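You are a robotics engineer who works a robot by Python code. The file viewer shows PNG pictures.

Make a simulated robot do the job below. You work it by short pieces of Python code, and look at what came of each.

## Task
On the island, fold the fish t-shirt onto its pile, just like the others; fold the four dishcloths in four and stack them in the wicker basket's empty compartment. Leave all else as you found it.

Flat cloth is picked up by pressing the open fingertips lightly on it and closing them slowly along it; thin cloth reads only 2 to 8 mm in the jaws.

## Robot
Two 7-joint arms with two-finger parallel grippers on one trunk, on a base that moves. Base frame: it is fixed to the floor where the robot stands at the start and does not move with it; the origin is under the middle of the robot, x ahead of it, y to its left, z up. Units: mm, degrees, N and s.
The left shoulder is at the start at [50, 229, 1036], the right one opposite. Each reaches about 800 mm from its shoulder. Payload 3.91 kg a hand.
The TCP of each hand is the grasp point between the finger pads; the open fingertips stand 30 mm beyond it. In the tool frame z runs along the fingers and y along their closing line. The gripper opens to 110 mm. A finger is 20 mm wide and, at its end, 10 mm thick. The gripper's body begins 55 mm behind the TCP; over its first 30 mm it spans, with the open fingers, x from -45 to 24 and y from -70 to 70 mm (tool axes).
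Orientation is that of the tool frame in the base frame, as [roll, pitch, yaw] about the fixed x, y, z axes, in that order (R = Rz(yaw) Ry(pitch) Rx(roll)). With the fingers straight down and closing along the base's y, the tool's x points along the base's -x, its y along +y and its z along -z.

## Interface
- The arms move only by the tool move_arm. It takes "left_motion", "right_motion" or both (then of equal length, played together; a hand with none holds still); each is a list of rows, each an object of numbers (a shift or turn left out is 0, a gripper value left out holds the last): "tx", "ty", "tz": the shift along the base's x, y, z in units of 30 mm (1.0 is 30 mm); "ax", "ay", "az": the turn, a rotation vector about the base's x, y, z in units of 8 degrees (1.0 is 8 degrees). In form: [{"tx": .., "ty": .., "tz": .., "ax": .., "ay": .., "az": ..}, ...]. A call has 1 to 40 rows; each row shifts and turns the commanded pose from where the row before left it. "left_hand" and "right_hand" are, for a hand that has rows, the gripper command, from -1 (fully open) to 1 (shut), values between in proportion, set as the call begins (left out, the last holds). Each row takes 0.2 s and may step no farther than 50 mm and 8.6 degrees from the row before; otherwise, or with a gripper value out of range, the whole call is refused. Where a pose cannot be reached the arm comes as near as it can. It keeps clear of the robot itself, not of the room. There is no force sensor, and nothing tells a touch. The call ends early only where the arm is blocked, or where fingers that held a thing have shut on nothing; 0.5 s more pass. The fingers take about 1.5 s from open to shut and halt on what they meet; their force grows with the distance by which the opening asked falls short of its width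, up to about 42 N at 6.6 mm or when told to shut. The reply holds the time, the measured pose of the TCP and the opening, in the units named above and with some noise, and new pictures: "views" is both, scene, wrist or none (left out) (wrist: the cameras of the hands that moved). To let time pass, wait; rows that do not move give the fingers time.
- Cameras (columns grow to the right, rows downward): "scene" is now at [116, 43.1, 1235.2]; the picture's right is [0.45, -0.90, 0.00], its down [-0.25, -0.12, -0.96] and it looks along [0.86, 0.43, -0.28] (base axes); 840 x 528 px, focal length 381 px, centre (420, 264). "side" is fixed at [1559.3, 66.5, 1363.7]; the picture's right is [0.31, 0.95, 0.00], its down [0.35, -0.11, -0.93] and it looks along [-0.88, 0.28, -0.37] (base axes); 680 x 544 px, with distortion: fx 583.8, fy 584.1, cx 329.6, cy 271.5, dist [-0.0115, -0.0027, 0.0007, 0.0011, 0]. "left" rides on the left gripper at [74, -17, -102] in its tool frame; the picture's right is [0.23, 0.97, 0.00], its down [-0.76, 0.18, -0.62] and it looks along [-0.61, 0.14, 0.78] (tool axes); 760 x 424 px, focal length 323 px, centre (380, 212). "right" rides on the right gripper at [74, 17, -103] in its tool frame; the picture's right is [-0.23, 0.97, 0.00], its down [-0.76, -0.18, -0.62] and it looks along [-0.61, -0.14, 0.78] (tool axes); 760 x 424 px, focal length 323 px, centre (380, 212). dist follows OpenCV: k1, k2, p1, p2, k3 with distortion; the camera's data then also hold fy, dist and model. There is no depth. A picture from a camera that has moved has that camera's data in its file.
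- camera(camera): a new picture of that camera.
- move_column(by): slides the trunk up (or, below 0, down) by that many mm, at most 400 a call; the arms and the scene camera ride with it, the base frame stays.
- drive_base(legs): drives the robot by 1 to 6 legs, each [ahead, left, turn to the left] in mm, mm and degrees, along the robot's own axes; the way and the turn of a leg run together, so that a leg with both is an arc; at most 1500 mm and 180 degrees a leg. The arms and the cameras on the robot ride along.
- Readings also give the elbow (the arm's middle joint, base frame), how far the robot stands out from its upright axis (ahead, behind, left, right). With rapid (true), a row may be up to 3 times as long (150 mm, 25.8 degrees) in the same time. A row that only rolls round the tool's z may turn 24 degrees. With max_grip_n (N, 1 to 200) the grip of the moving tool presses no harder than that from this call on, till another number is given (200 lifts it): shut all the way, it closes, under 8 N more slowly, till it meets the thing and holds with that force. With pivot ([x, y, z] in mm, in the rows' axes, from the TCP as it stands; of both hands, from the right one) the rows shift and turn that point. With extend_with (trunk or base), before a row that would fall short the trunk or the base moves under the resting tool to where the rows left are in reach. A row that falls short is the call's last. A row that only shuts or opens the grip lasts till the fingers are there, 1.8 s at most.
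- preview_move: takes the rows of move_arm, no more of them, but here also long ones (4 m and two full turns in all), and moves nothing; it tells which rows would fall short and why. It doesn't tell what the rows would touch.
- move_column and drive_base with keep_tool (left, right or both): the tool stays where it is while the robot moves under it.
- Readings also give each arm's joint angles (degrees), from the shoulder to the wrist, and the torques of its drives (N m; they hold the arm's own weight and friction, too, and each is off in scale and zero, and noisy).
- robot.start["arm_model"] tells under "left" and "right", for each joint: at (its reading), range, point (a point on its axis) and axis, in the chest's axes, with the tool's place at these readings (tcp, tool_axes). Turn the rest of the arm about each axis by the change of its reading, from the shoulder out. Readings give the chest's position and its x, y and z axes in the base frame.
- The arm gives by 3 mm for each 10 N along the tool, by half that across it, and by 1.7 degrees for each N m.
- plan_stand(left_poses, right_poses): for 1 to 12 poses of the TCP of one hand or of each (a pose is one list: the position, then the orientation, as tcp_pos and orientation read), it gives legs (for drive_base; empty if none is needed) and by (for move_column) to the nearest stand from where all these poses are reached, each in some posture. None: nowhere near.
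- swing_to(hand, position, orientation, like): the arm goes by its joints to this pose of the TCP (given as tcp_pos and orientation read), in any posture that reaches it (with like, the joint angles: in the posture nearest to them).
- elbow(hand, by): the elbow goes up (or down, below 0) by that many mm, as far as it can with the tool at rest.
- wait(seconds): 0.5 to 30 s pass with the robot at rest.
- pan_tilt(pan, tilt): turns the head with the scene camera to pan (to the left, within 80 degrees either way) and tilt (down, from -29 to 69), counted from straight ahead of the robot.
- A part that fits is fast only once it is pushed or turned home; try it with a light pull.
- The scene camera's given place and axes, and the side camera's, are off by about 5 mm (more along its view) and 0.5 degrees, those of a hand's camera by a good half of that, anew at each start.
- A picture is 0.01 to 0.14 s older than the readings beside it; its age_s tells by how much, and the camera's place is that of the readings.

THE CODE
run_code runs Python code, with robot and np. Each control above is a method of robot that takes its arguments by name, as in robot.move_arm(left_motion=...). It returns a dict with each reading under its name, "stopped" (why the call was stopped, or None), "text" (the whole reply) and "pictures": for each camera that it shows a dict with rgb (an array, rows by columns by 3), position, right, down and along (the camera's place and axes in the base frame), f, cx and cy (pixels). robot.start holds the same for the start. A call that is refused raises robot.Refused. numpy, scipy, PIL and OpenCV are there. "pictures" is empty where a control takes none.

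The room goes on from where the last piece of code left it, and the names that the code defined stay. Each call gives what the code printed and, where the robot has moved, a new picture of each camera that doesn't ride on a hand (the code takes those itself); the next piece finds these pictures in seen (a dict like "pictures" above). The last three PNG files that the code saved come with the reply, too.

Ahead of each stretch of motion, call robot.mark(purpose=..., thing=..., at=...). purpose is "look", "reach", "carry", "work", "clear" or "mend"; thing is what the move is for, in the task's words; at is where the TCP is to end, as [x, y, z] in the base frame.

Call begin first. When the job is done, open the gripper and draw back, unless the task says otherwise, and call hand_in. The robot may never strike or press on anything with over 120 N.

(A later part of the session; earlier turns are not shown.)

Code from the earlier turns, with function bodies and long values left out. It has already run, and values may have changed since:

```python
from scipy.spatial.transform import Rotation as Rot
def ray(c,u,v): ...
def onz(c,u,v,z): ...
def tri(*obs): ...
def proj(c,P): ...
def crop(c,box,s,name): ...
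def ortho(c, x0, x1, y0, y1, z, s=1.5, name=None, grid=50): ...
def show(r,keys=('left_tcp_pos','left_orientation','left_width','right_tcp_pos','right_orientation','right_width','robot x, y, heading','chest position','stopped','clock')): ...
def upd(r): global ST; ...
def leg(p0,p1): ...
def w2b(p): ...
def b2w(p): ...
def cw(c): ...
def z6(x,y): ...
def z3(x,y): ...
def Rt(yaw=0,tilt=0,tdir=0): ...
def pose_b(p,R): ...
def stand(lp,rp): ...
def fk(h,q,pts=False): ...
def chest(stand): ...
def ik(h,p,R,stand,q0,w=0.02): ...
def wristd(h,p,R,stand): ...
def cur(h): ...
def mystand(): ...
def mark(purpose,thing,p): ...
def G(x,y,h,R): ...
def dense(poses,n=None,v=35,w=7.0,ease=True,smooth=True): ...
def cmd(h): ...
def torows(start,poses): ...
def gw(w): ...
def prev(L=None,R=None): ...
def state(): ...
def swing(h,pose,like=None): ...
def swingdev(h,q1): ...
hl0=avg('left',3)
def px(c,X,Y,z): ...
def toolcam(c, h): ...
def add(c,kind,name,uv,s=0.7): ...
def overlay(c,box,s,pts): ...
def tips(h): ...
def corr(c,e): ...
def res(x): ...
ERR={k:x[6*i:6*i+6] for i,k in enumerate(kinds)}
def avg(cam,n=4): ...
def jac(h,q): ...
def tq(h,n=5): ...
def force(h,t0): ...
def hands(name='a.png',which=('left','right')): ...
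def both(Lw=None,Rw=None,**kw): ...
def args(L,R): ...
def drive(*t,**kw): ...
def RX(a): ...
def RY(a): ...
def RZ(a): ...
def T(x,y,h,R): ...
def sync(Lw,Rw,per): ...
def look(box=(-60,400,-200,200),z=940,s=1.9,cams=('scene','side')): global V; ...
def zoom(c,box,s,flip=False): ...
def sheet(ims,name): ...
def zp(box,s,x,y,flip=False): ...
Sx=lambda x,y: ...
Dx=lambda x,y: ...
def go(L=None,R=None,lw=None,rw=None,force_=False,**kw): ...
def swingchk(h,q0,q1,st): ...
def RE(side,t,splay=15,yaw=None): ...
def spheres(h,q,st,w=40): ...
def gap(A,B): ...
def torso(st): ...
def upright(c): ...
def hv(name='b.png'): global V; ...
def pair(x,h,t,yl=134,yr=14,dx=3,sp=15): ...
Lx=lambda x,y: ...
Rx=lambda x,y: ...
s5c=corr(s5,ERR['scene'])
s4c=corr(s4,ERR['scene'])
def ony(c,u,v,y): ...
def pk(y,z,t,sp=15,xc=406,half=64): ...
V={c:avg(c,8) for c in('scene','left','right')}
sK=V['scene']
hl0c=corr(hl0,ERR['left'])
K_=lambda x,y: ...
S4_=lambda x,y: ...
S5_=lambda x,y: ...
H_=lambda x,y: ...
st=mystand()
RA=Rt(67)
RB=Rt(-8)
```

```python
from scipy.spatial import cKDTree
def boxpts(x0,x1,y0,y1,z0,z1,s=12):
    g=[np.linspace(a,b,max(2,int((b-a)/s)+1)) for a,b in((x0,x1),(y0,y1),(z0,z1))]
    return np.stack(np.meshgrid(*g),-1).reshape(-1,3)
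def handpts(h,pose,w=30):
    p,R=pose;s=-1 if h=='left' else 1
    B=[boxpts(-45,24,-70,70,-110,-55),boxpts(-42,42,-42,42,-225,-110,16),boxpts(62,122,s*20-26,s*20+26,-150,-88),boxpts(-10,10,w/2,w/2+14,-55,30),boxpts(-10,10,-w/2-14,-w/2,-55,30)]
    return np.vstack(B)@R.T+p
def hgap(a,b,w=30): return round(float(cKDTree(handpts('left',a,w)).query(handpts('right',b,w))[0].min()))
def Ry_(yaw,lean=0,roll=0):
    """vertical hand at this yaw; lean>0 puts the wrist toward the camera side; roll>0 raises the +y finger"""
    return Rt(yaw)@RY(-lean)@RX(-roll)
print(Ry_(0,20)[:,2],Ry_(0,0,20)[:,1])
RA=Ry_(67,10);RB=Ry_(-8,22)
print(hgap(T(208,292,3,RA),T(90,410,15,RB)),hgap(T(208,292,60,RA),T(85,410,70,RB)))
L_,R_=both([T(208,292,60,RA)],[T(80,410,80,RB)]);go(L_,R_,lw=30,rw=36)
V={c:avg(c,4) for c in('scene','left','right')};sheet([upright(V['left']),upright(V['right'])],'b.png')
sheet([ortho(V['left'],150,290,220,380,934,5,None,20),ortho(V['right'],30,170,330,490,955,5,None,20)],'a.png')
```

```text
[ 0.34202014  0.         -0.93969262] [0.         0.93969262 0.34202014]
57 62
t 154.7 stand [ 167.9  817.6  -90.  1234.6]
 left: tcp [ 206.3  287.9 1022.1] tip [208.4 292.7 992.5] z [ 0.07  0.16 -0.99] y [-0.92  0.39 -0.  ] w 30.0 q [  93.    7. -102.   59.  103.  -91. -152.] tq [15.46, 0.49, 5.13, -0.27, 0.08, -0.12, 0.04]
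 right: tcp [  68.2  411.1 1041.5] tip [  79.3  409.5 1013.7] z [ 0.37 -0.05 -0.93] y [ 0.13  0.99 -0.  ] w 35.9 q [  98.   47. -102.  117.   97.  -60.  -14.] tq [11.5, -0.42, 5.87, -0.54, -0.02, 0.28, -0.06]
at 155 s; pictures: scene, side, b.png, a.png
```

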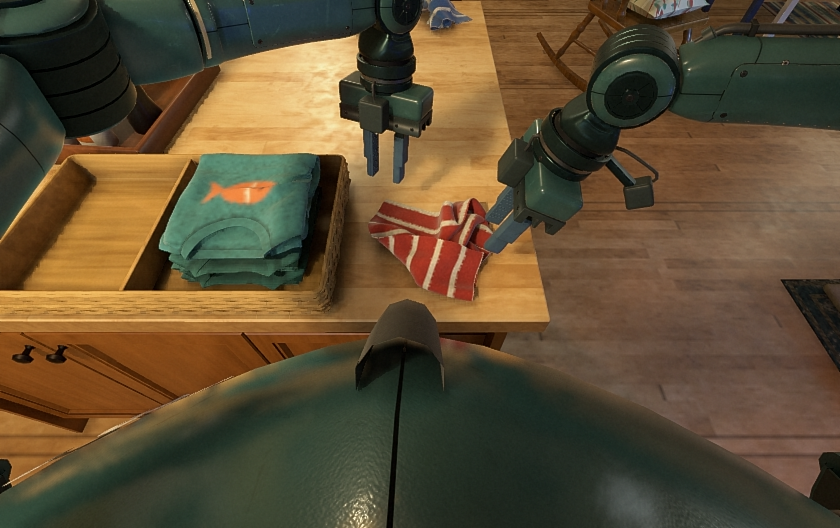

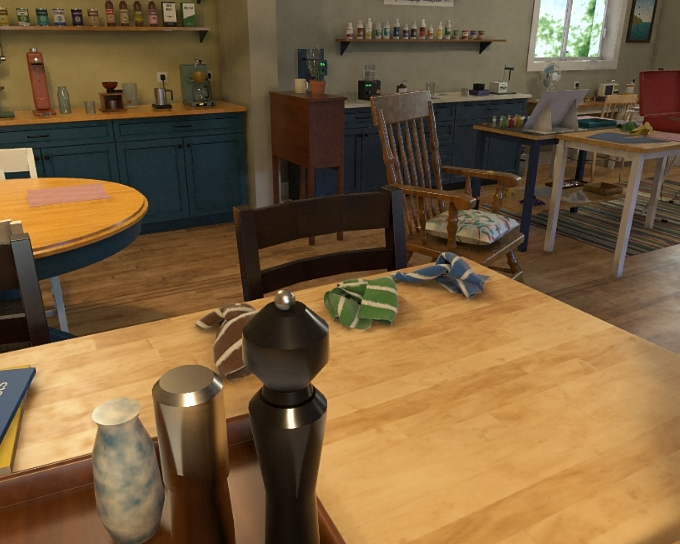

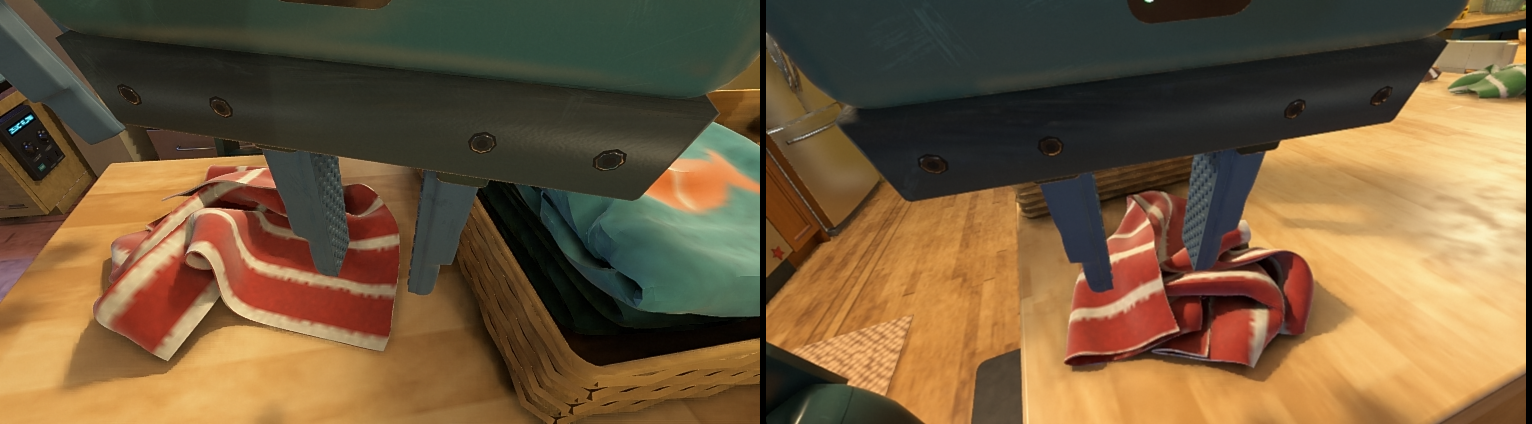

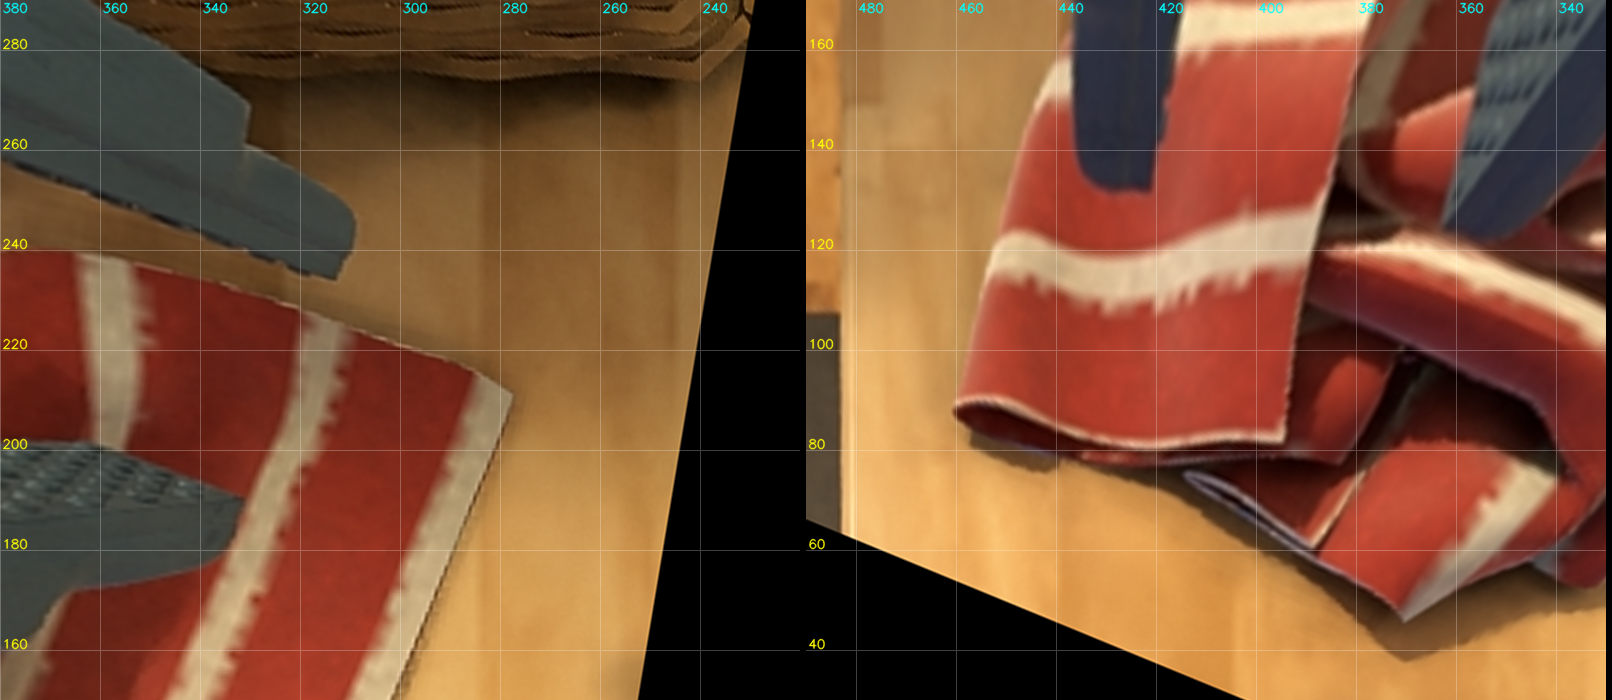

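```python
def Z(x,y,z,R): return (np.array([x,y,z],float)-30*R[:,2],R)
def tip(h,c=None):
    p,R=c or cur(h);return p+30*R[:,2]
def lag(h): return float(cur(h)[0][2]-cmd(h)[0][2])
def press(hs,want=2.0,step=2.2,n=4):
    for i in range(n):
        m={h:[(cmd(h)[0]-np.array([0,0,step]),cmd(h)[1])] for h in hs if lag(h)<want}
        if not m: break
        go(m.get('left'),m.get('right'),quiet=True)
    print('press',{h:(round(lag(h),1),round(tip(h)[2],1)) for h in hs})
RB2=RX(35)@Ry_(-8,18)
print(hgap(Z(198,299,933,RA),Z(92,401,957,RB2),36))
mark('reach','red dishcloth',Z(198,299,933,RA)[0])
L_,R_=sync([Z(198,299,960,RA),Z(198,299,942,RA),Z(198,299,932,RA)],[Z(90,398,992,RB2),Z(92,400,968,RB2),Z(92,401,957,RB2)],[4,2,2])
go(L_,R_);press(['left']);hv()
```

```text
22
Traceback (most recent call last):
  File "code63", line 16, in <module>
    go(L_,R_);press(['left']);hv()
    ~~^^^^^^^
  File "code41", line 7, in go
    return _go2(L,R,lw,rw,**kw)
  File "code24", line 18, in go
    r=upd(robot.move_arm(**a,**kw))
          ~~~~~~~~~~~~~~^^^^^^^^^^
Refused: row 1 steps farther than a row can; nothing moved
at 155 s; pictures: scene, side
```

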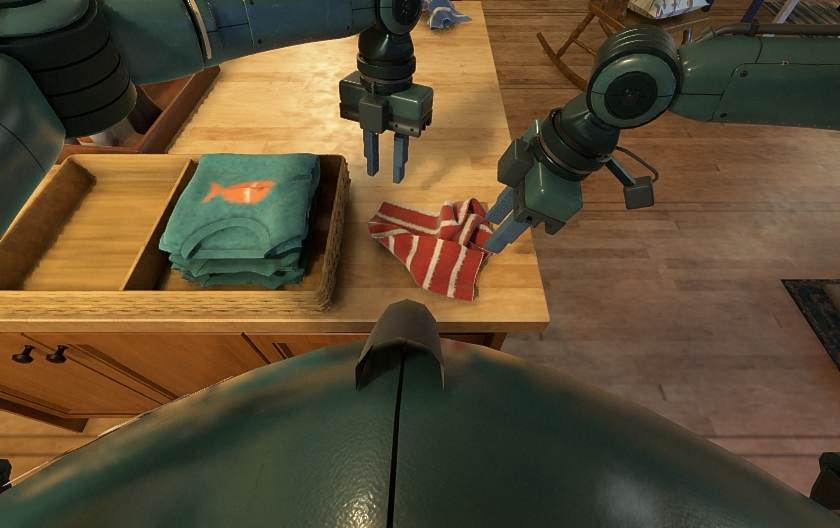

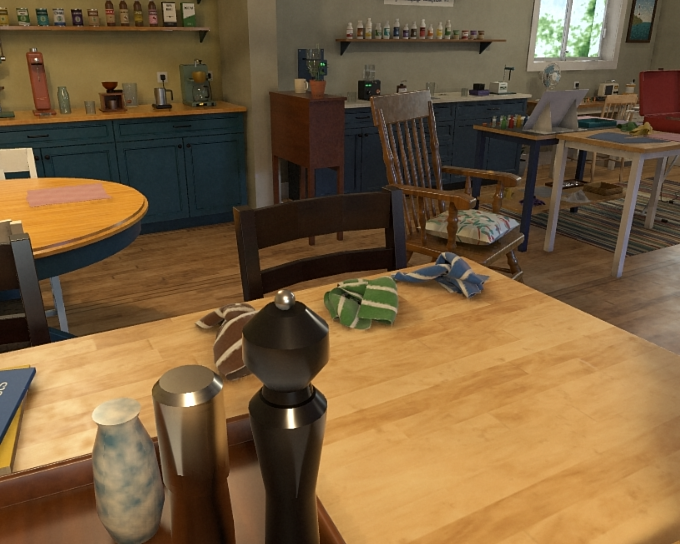

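```python
_sync=sync
def sync(Lw,Rw,per=1,v=34,w=7.6):
    n=len(Lw or Rw);per=[per]*n if np.isscalar(per) else list(per)
    for h,W in(('left',Lw),('right',Rw)):
        if not W: continue
        ps=[cmd(h)]+W
        for i in range(n):
            d=max(np.linalg.norm(ps[i+1][0]-ps[i][0]),np.linalg.norm(tip(h,ps[i+1])-tip(h,ps[i])));a=np.degrees(Rot.from_matrix(ps[i+1][1]@ps[i][1].T).magnitude())
            per[i]=max(per[i],int(np.ceil(d/v)),int(np.ceil(a/w)))
    for k in range(6):
        out=_sync(Lw,Rw,per)
        m=max(np.linalg.norm(np.diff([cmd(h)[0]]+[p for p,_ in x],axis=0),axis=1).max() for h,x in zip(('left','right'),out) if x)
        if m<48: break
        per=[int(np.ceil(p*1.1)) for p in per]
    return out
def mv(Lw=None,Rw=None,per=1,v=34,**kw):
    L_,R_=sync(Lw,Rw,per,v);return go(L_,R_,**kw)
RB2=RX(33)@Ry_(-8,27)
print(hgap(Z(198,299,933,RA),Z(92,401,957,RB2),36))
mv([Z(198,299,960,RA),Z(198,299,942,RA),Z(198,299,932,RA)],[Z(88,398,992,RB2),Z(92,400,968,RB2),Z(93,401,958,RB2)],[4,2,2])
press(['left']);hv()
```

```text
35
   left off by [0.5 1.  2.6]
t 157.0 stand [ 168.2  818.4  -90.  1237. ]
 left: tcp [196.5 295.2 964.1] tip [198.4 300.  934.5] z [ 0.07  0.16 -0.99] y [-0.92  0.39  0.  ] w 30.0 q [  88.    5. -105.   58.  101.  -85. -151.] tq [12.65, 0.18, 3.47, 0.02, -0.05, 0.2, 0.04]
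 right: tcp [ 78.9 387.4 981.8] tip [ 92.5 400.3 958.3] z [ 0.45  0.43 -0.78] y [0.14 0.83 0.54] w 35.9 q [  83.   35. -100.   85.  126.  -75.  -33.] tq [13.52, 0.94, 6.08, 0.25, 0.44, -0.06, -0.02]
press {'left': (2.6, np.float64(934.5))}
at 157 s; pictures: scene, side, b.png
```

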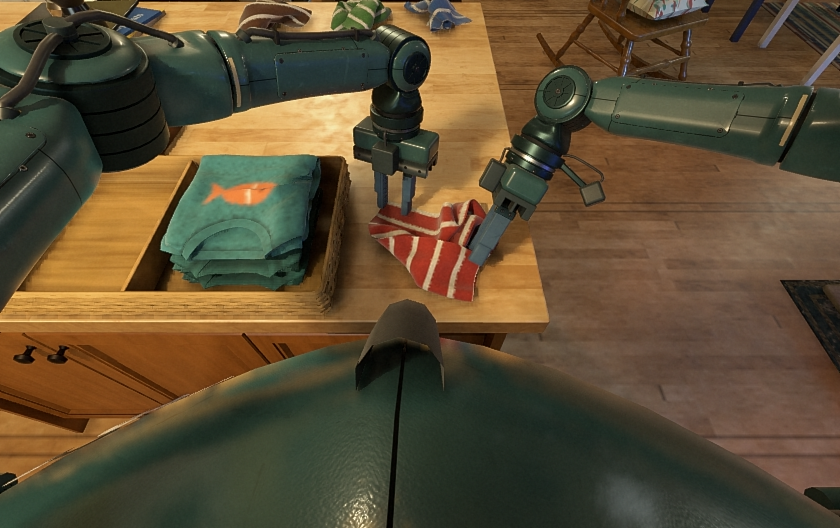

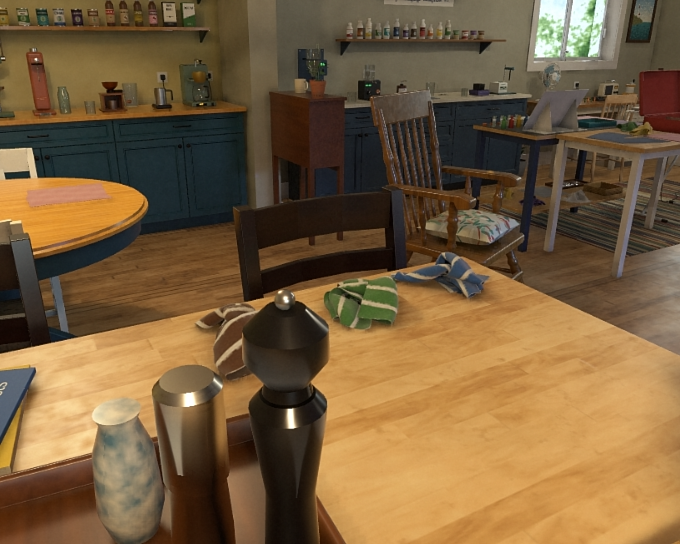

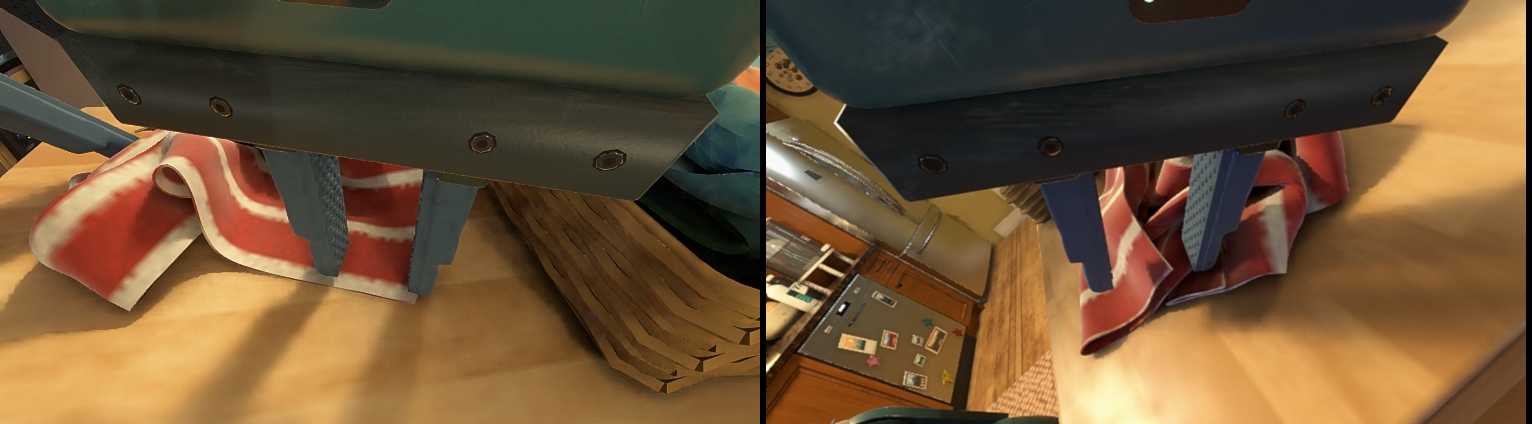

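```python
mark('work','red dishcloth',cmd('left')[0])
mv(None,[Z(94,411,954,RB2)],3,lw=0,rw=0);hv()
```

```text
left off by [-0.6  0.8  2.7]
t 158.5 stand [ 168.2  818.3  -90.  1236.9]
 left: tcp [195.4 295.  964.2] tip [197.2 299.8 934.6] z [ 0.06  0.16 -0.99] y [-0.92  0.39  0.01] w 2.1 q [  88.    5. -104.   58.  101.  -85. -151.] tq [12.14, 0.63, 3.23, -0.41, -0.22, -0.05, 0.06]
 right: tcp [ 79.9 397.3 978.9] tip [ 93.4 410.1 955.4] z [ 0.45  0.43 -0.78] y [0.14 0.83 0.54] w 7.6 q [  83.   36. -100.   88.  124.  -73.  -32.] tq [13.66, 0.98, 6.15, 0.59, 0.39, -0.06, 0.01]
at 159 s; pictures: scene, side, b.png
```

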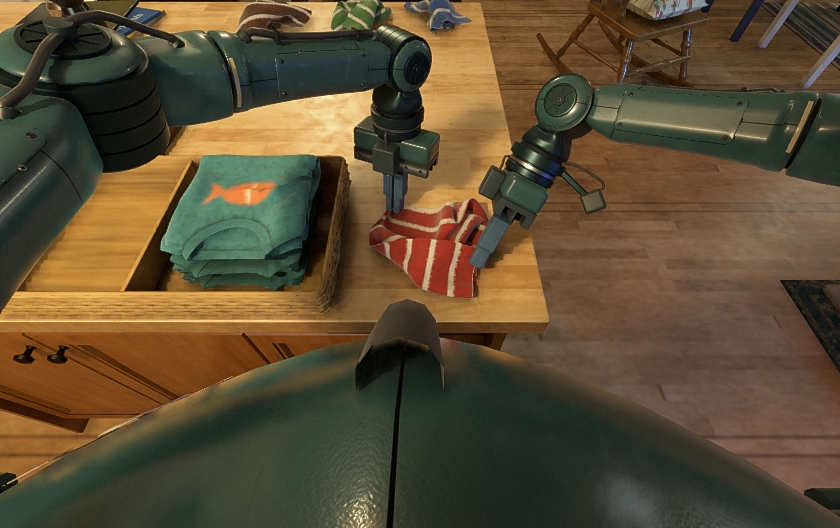

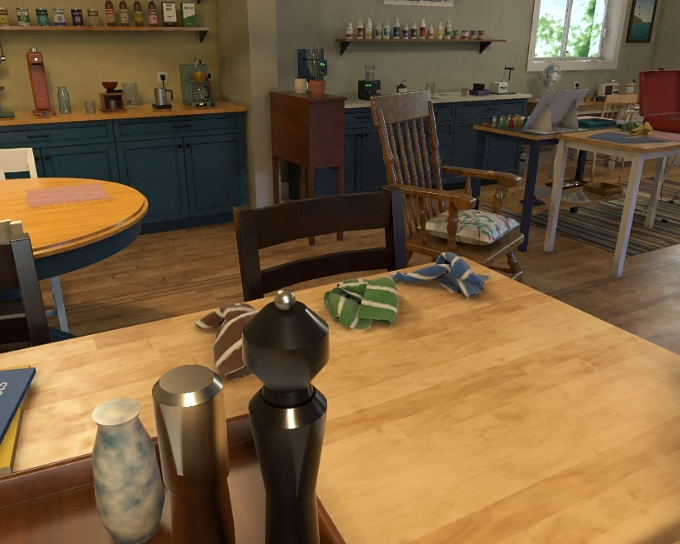

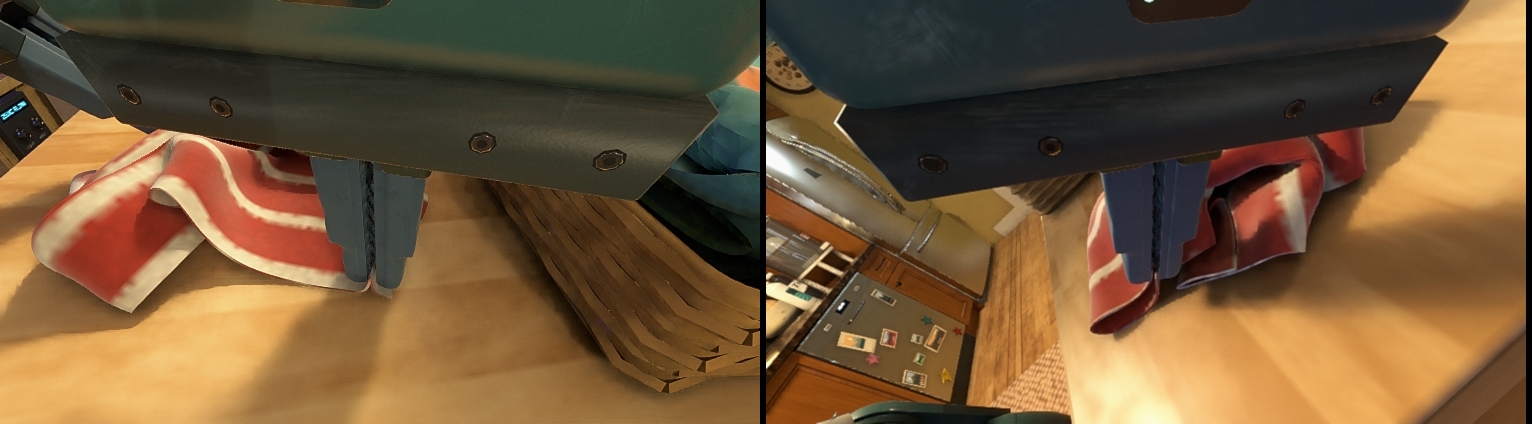

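```python
def PP(c,hd,half,z,t=0,sp=12,dz=0):
    """hand pair about centre c=(X,Y), facing hd, cameras outward"""
    n=RZ(hd)@np.array([0,1,0.])
    return Z(c[0]+n[0]*half,c[1]+n[1]*half,z+dz,RZ(hd)@RE('left',t,sp)),Z(c[0]-n[0]*half,c[1]-n[1]*half,z-dz,RZ(hd)@RE('right',t,sp))
def mvp(W,per=1,v=34,**kw): return mv([a for a,b in W],[b for a,b in W],per,v,**kw)
mark('work','red dishcloth',(280,390,1290))
W_=[(Z(205,305,990,Ry_(80,10)),Z(85,410,1010,RX(20)@Ry_(-6,22))),(Z(235,345,1120,Ry_(135,12)),Z(60,400,1125,RX(5)@Ry_(-2,15))),PP((160,390),-90,115,1260,10)]
mvp(W_,[3,6,6]);hv()
```

```text
t 162.9 stand [ 168.2  817.3  -90.  1235.6]
 left: tcp [ 282.   394.8 1288.7] tip [ 275.7  389.7 1259.8] z [-0.21 -0.17 -0.96] y [-0.   -0.98  0.17] w 2.3 q [130.  38. -97. 100. 121. -87. -28.] tq [9.71, -2.06, 5.29, -3.05, -0.02, 0.2, 0.0]
 right: tcp [  38.1  394.1 1290.1] tip [  44.3  389.  1261.2] z [ 0.21 -0.17 -0.96] y [ 0.    0.98 -0.17] w 1.9 q [123.  41. -87. 101. 116. -93. -26.] tq [10.55, -1.66, 5.31, -2.92, -0.12, 0.24, -0.02]
at 163 s; pictures: scene, side, b.png
```

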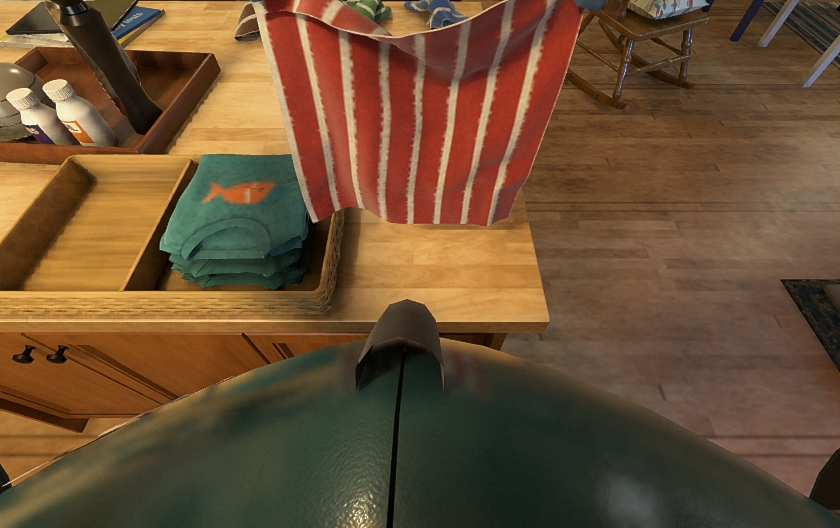

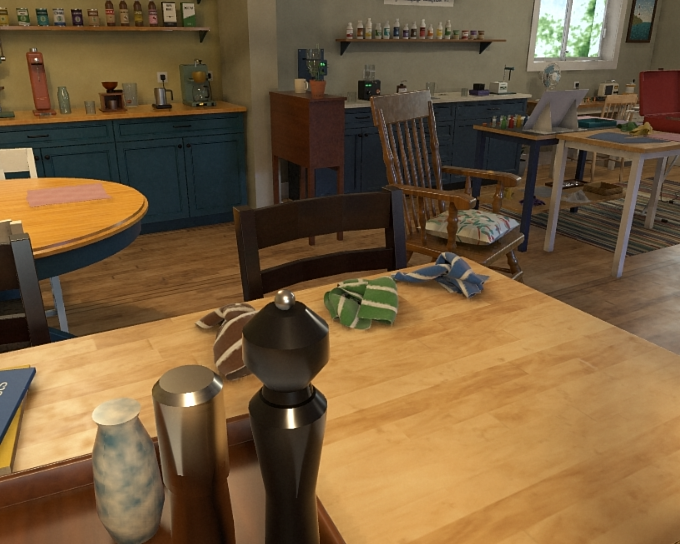

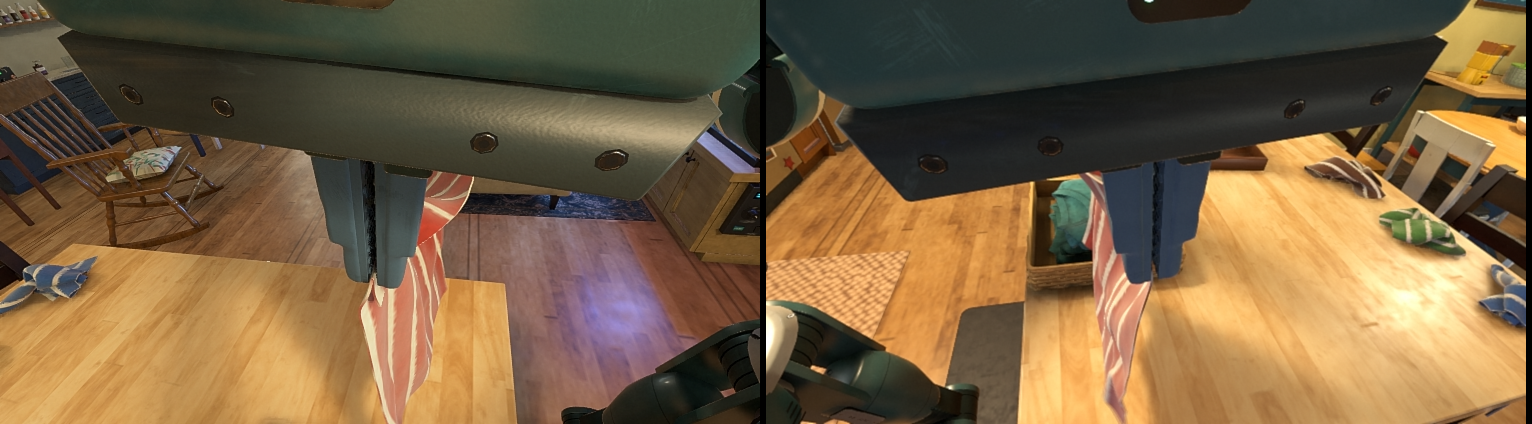

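```python
c=V['scene']
for uv in[(312,222),(508,218),(410,224),(398,37)]: print(ony(c,*uv,388).round())
print(tri((c,312,222),(V['left'],759-395,423-430)))
print(tri((c,508,218),(V['right'],759-(1120-766),423-422)))
sheet([zoom(c,(240,0,620,240),4)],'a.png')
```

```text
[ 304.  388. 1005.]
[  52.  388. 1013.]
[ 178.  388. 1001.]
[ 182.  388. 1231.]
(array([ 285.4,  387.6, 1025.4]), [19.7, 19.7])
(array([  56.4,  385. , 1014.9]), [5.6, 5.6])
at 163 s; pictures: a.png
```

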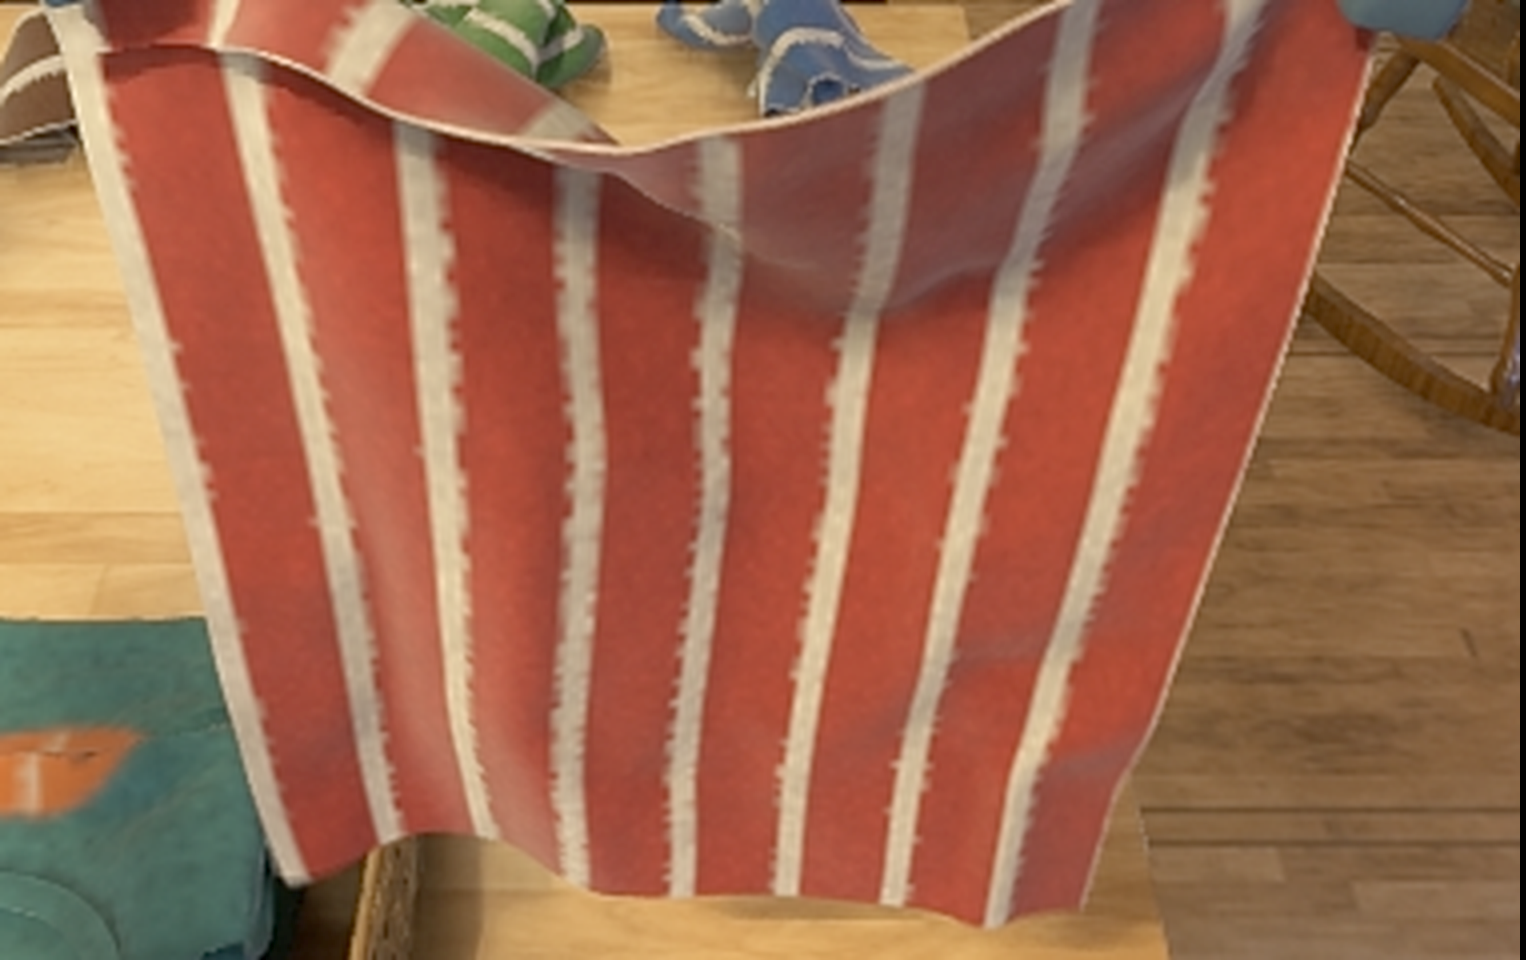

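```python
mark('carry','red dishcloth',(1040,400,1320))
mvp([PP((160,400),-90,125,1295,14,dz=-4)],3,quiet=True)
drive((925,822,-90));state();hv()
sheet([zoom(V['scene'],(200,0,660,260),3)],'a.png')
```

```text
stand (np.float64(932.2), np.float64(819.6), -90.3, np.float64(1234.9)) None None
 left: tcp [1053.5  408.5 1319. ] tip [1047.2  401.5 1290.5] z [-0.21 -0.23 -0.95] y [-0.01 -0.97  0.24] w 2.3 q [134.  40. -95. 102. 121. -89. -28.] tq [9.78, -1.64, 5.25, -2.87, -0.12, 0.27, 0.04]
 right: tcp [ 789.9  408.6 1328.3] tip [ 796.1  401.5 1299.8] z [ 0.21 -0.24 -0.95] y [ 0.    0.97 -0.24] w 1.9 q [128.  42. -86. 100. 117. -96. -27.] tq [10.34, -1.71, 4.83, -3.33, -0.27, 0.17, -0.02]
at 172 s; pictures: scene, side, b.png, a.png
```

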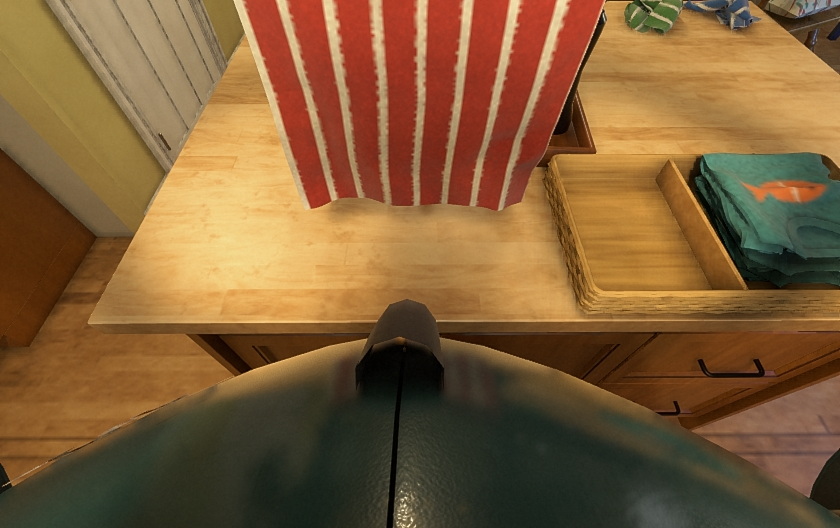

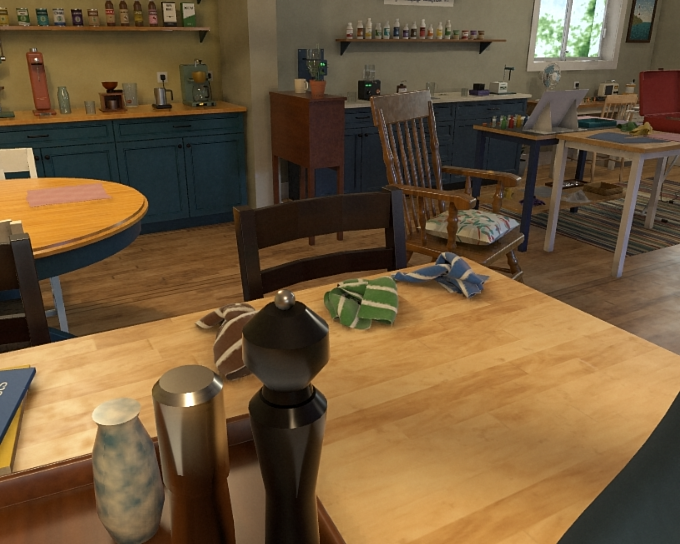

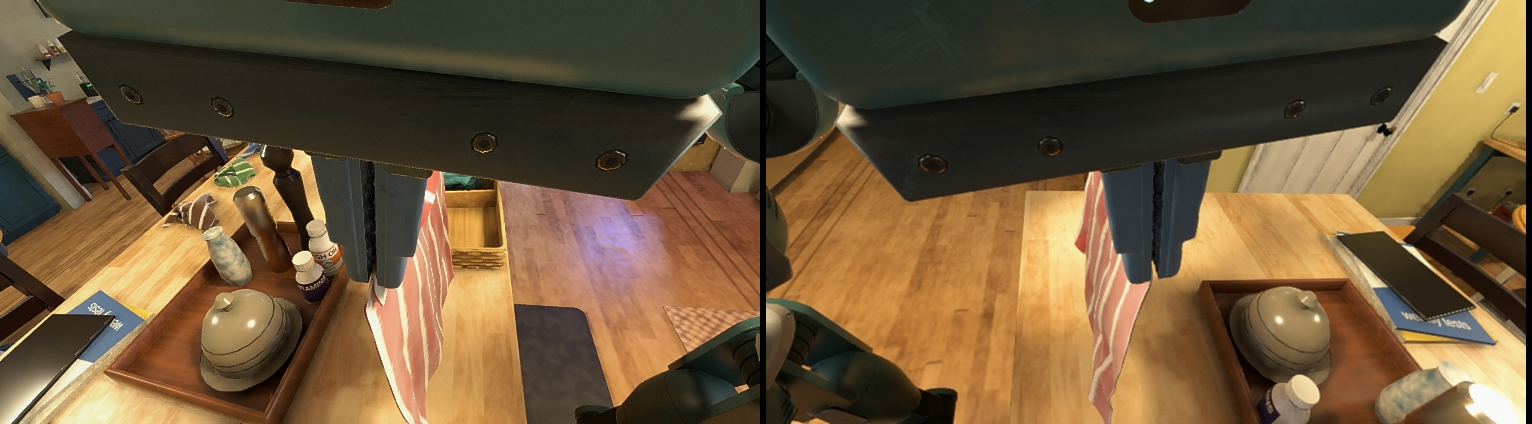

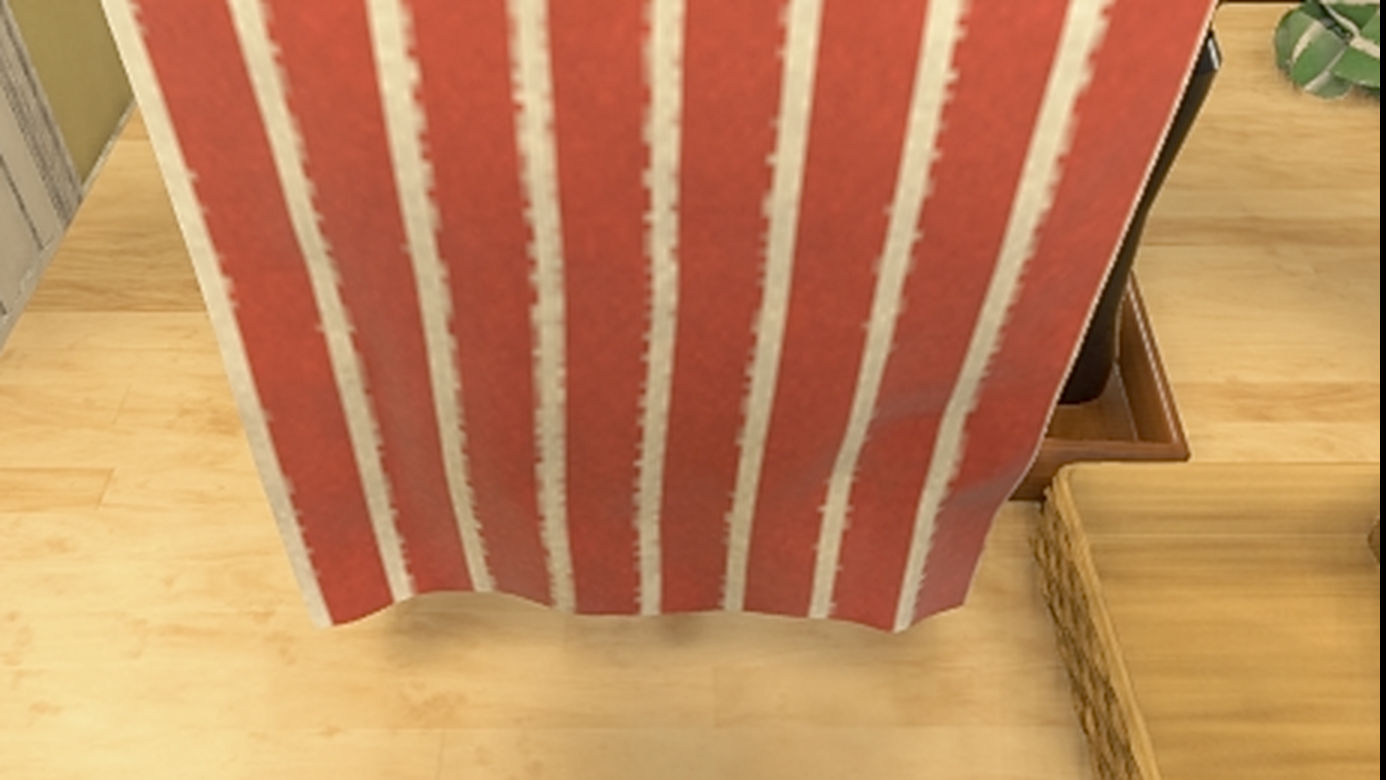

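```python
xc=922
mark('work','red dishcloth',(1047,280,1090))
W_=[PP((xc,490),-90,125,1240,10,dz=-4),PP((xc,515),-90,125,1175,6,dz=-4),PP((xc,470),-90,125,1120,4,dz=-4),PP((xc,380),-90,125,1078,2,dz=-4),PP((xc,280),-90,125,1058,0,dz=-4)]
mvp(W_,[4,3,4,5,6]);hv()
sheet([ortho(V['scene'],740,1100,220,520,935,3,None,20)],'a.png')
```

```text
t 176.5 stand [ 931.5  819.6  -90.3 1235.9]
 left: tcp [1052.2  279.9 1082.4] tip [1046.   279.9 1053.1] z [-0.21  0.   -0.98] y [-0. -1. -0.] w 2.3 q [ 104.   30. -107.   80.  113.  -74.  -45.] tq [14.65, 0.2, 6.12, -0.92, 0.05, 0.17, 0.07]
 right: tcp [ 790.2  279.8 1091. ] tip [ 796.6  279.7 1061.7] z [ 0.21 -0.   -0.98] y [-0.  1. -0.] w 1.9 q [100.  33. -99.  80. 108. -80. -45.] tq [15.21, 0.55, 5.99, -1.25, -0.11, 0.07, -0.03]
at 177 s; pictures: scene, side, b.png, a.png
```

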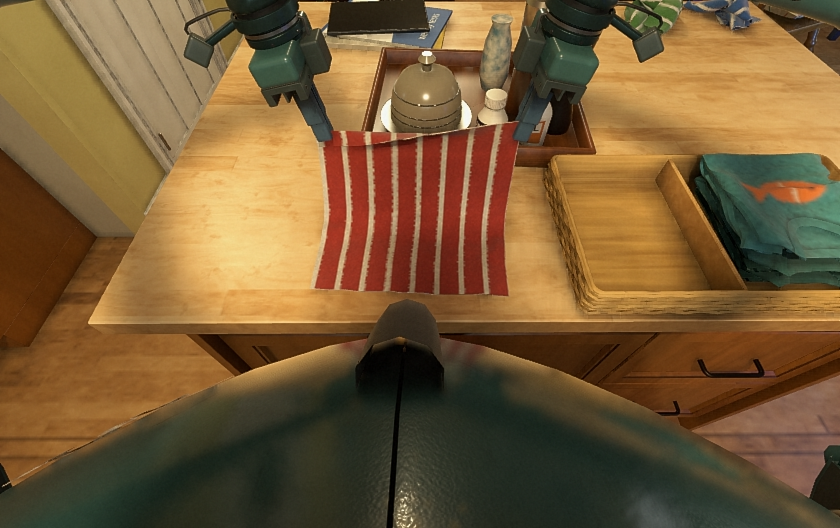

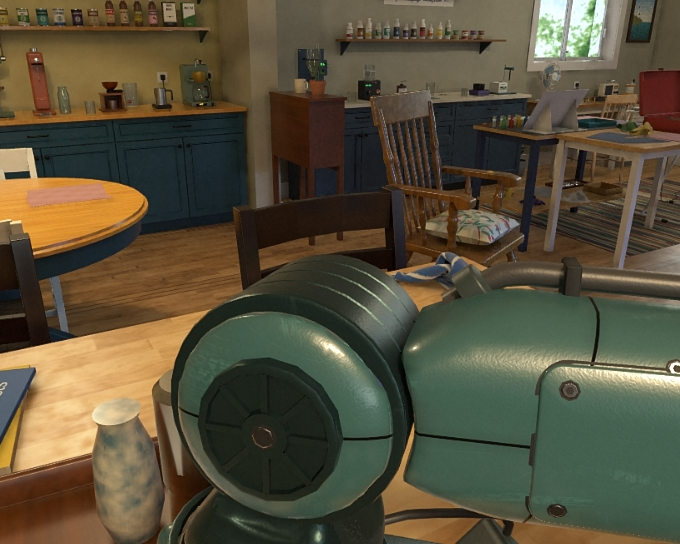

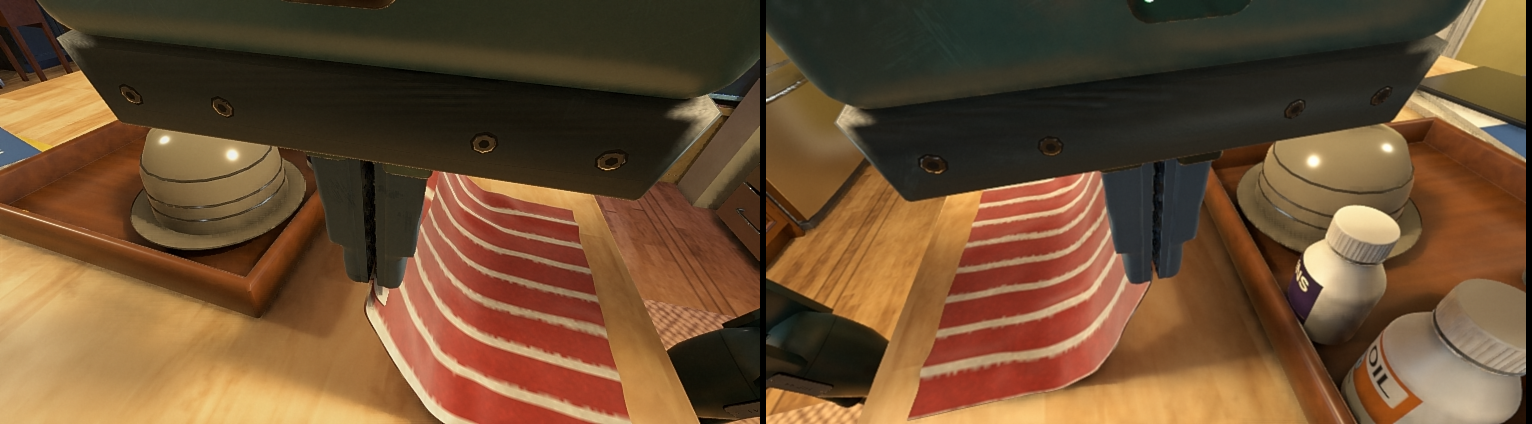

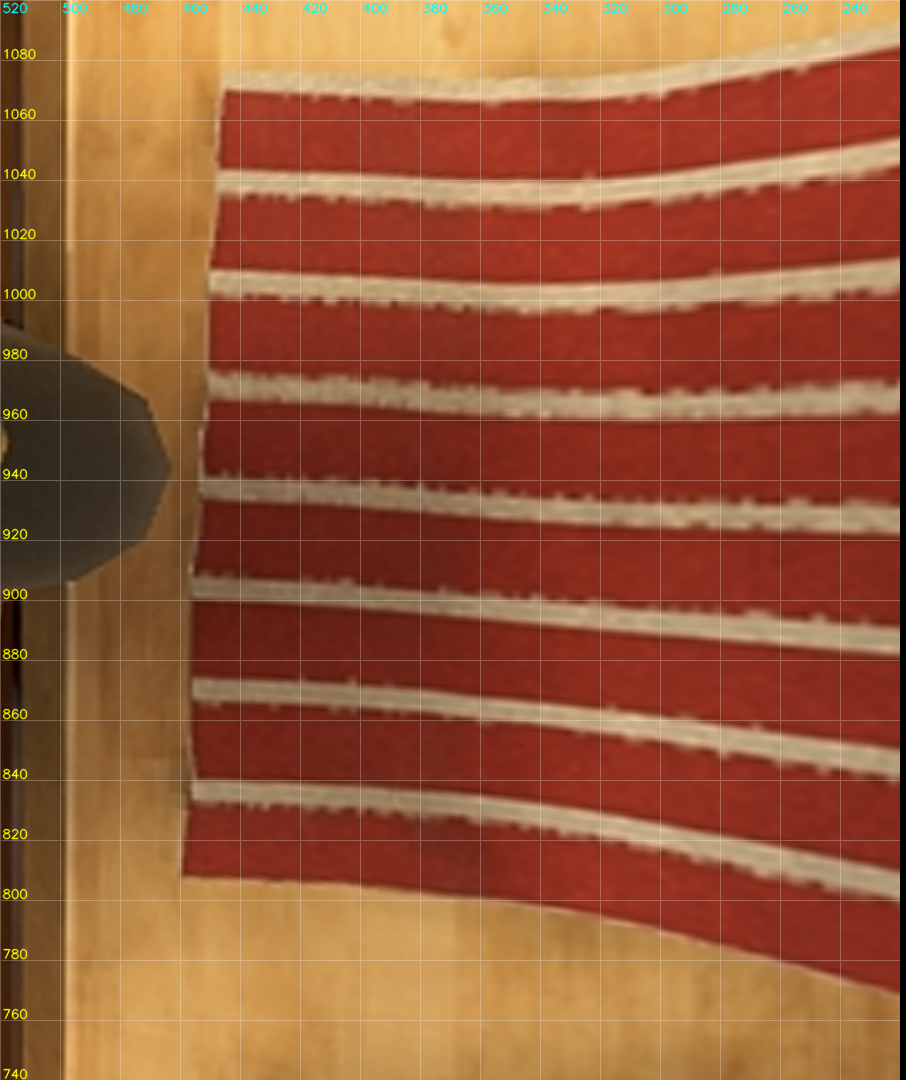

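```python
def up(c,x,y): return (c,759-x,423-y)
cl=onz(*up(V['left'],629,421),934.5);cr=onz(*up(V['right'],908-766,418),934.5);print(cl.round(1),cr.round(1))
sheet([zoom(V['left'],(300,220,460,380),5,True),zoom(V['right'],(300,220,460,380),5,True)],'a.png')
```

```text
[1033.3  449.6  934.5] [812.1 451.  934.5]
at 177 s; pictures: a.png
```

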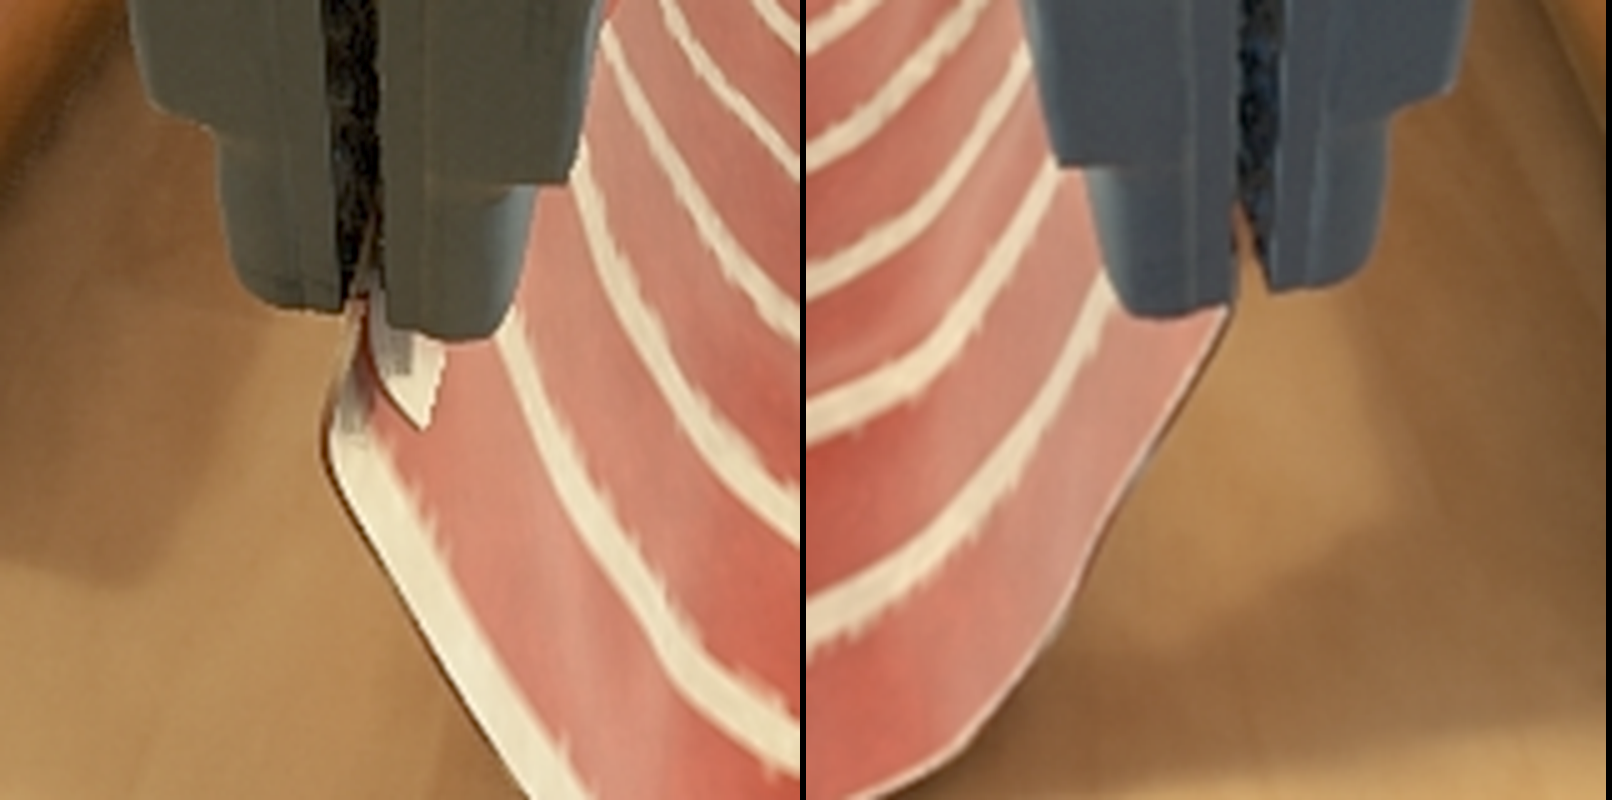

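```python
def HP(pl,pr,hd,t,sp=12): return Z(*pl,RZ(hd)@RE('left',t,sp)),Z(*pr,RZ(hd)@RE('right',t,sp))
mark('work','red dishcloth',(1058,445,965))
W_=[HP((1050,318,1046),(803,322,1056),-90,8),HP((1055,365,1010),(810,373,1018),-90,25),HP((1058,405,966),(814,418,970),-90,42)]
mvp(W_,[3,4,4]);hv()
sheet([ortho(V['scene'],740,1100,220,520,935,2.5,None,20),ortho(V['left'],980,1100,370,490,935,4,None,20),ortho(V['right'],780,900,370,490,935,4,None,20)],'a.png')
```

```text
t 179.5 stand [ 931.4  819.8  -90.3 1235. ]
 left: tcp [1062.9  424.5  987.9] tip [1056.7  404.8  966.1] z [-0.21 -0.66 -0.73] y [ 0.   -0.74  0.67] w 2.3 q [  94.   49. -123.  139.   22.  -66.   19.] tq [9.23, -0.31, 4.68, 1.64, -0.51, -0.08, -0.03]
 right: tcp [807.5 438.  991.8] tip [813.8 418.4 970. ] z [ 0.21 -0.65 -0.73] y [ 0.    0.74 -0.67] w 1.9 q [  87.   49. -114.  141.   22.  -70.   14.] tq [8.93, 0.28, 4.73, 1.19, -0.79, -0.19, -0.03]
at 180 s; pictures: scene, side, b.png, a.png
```

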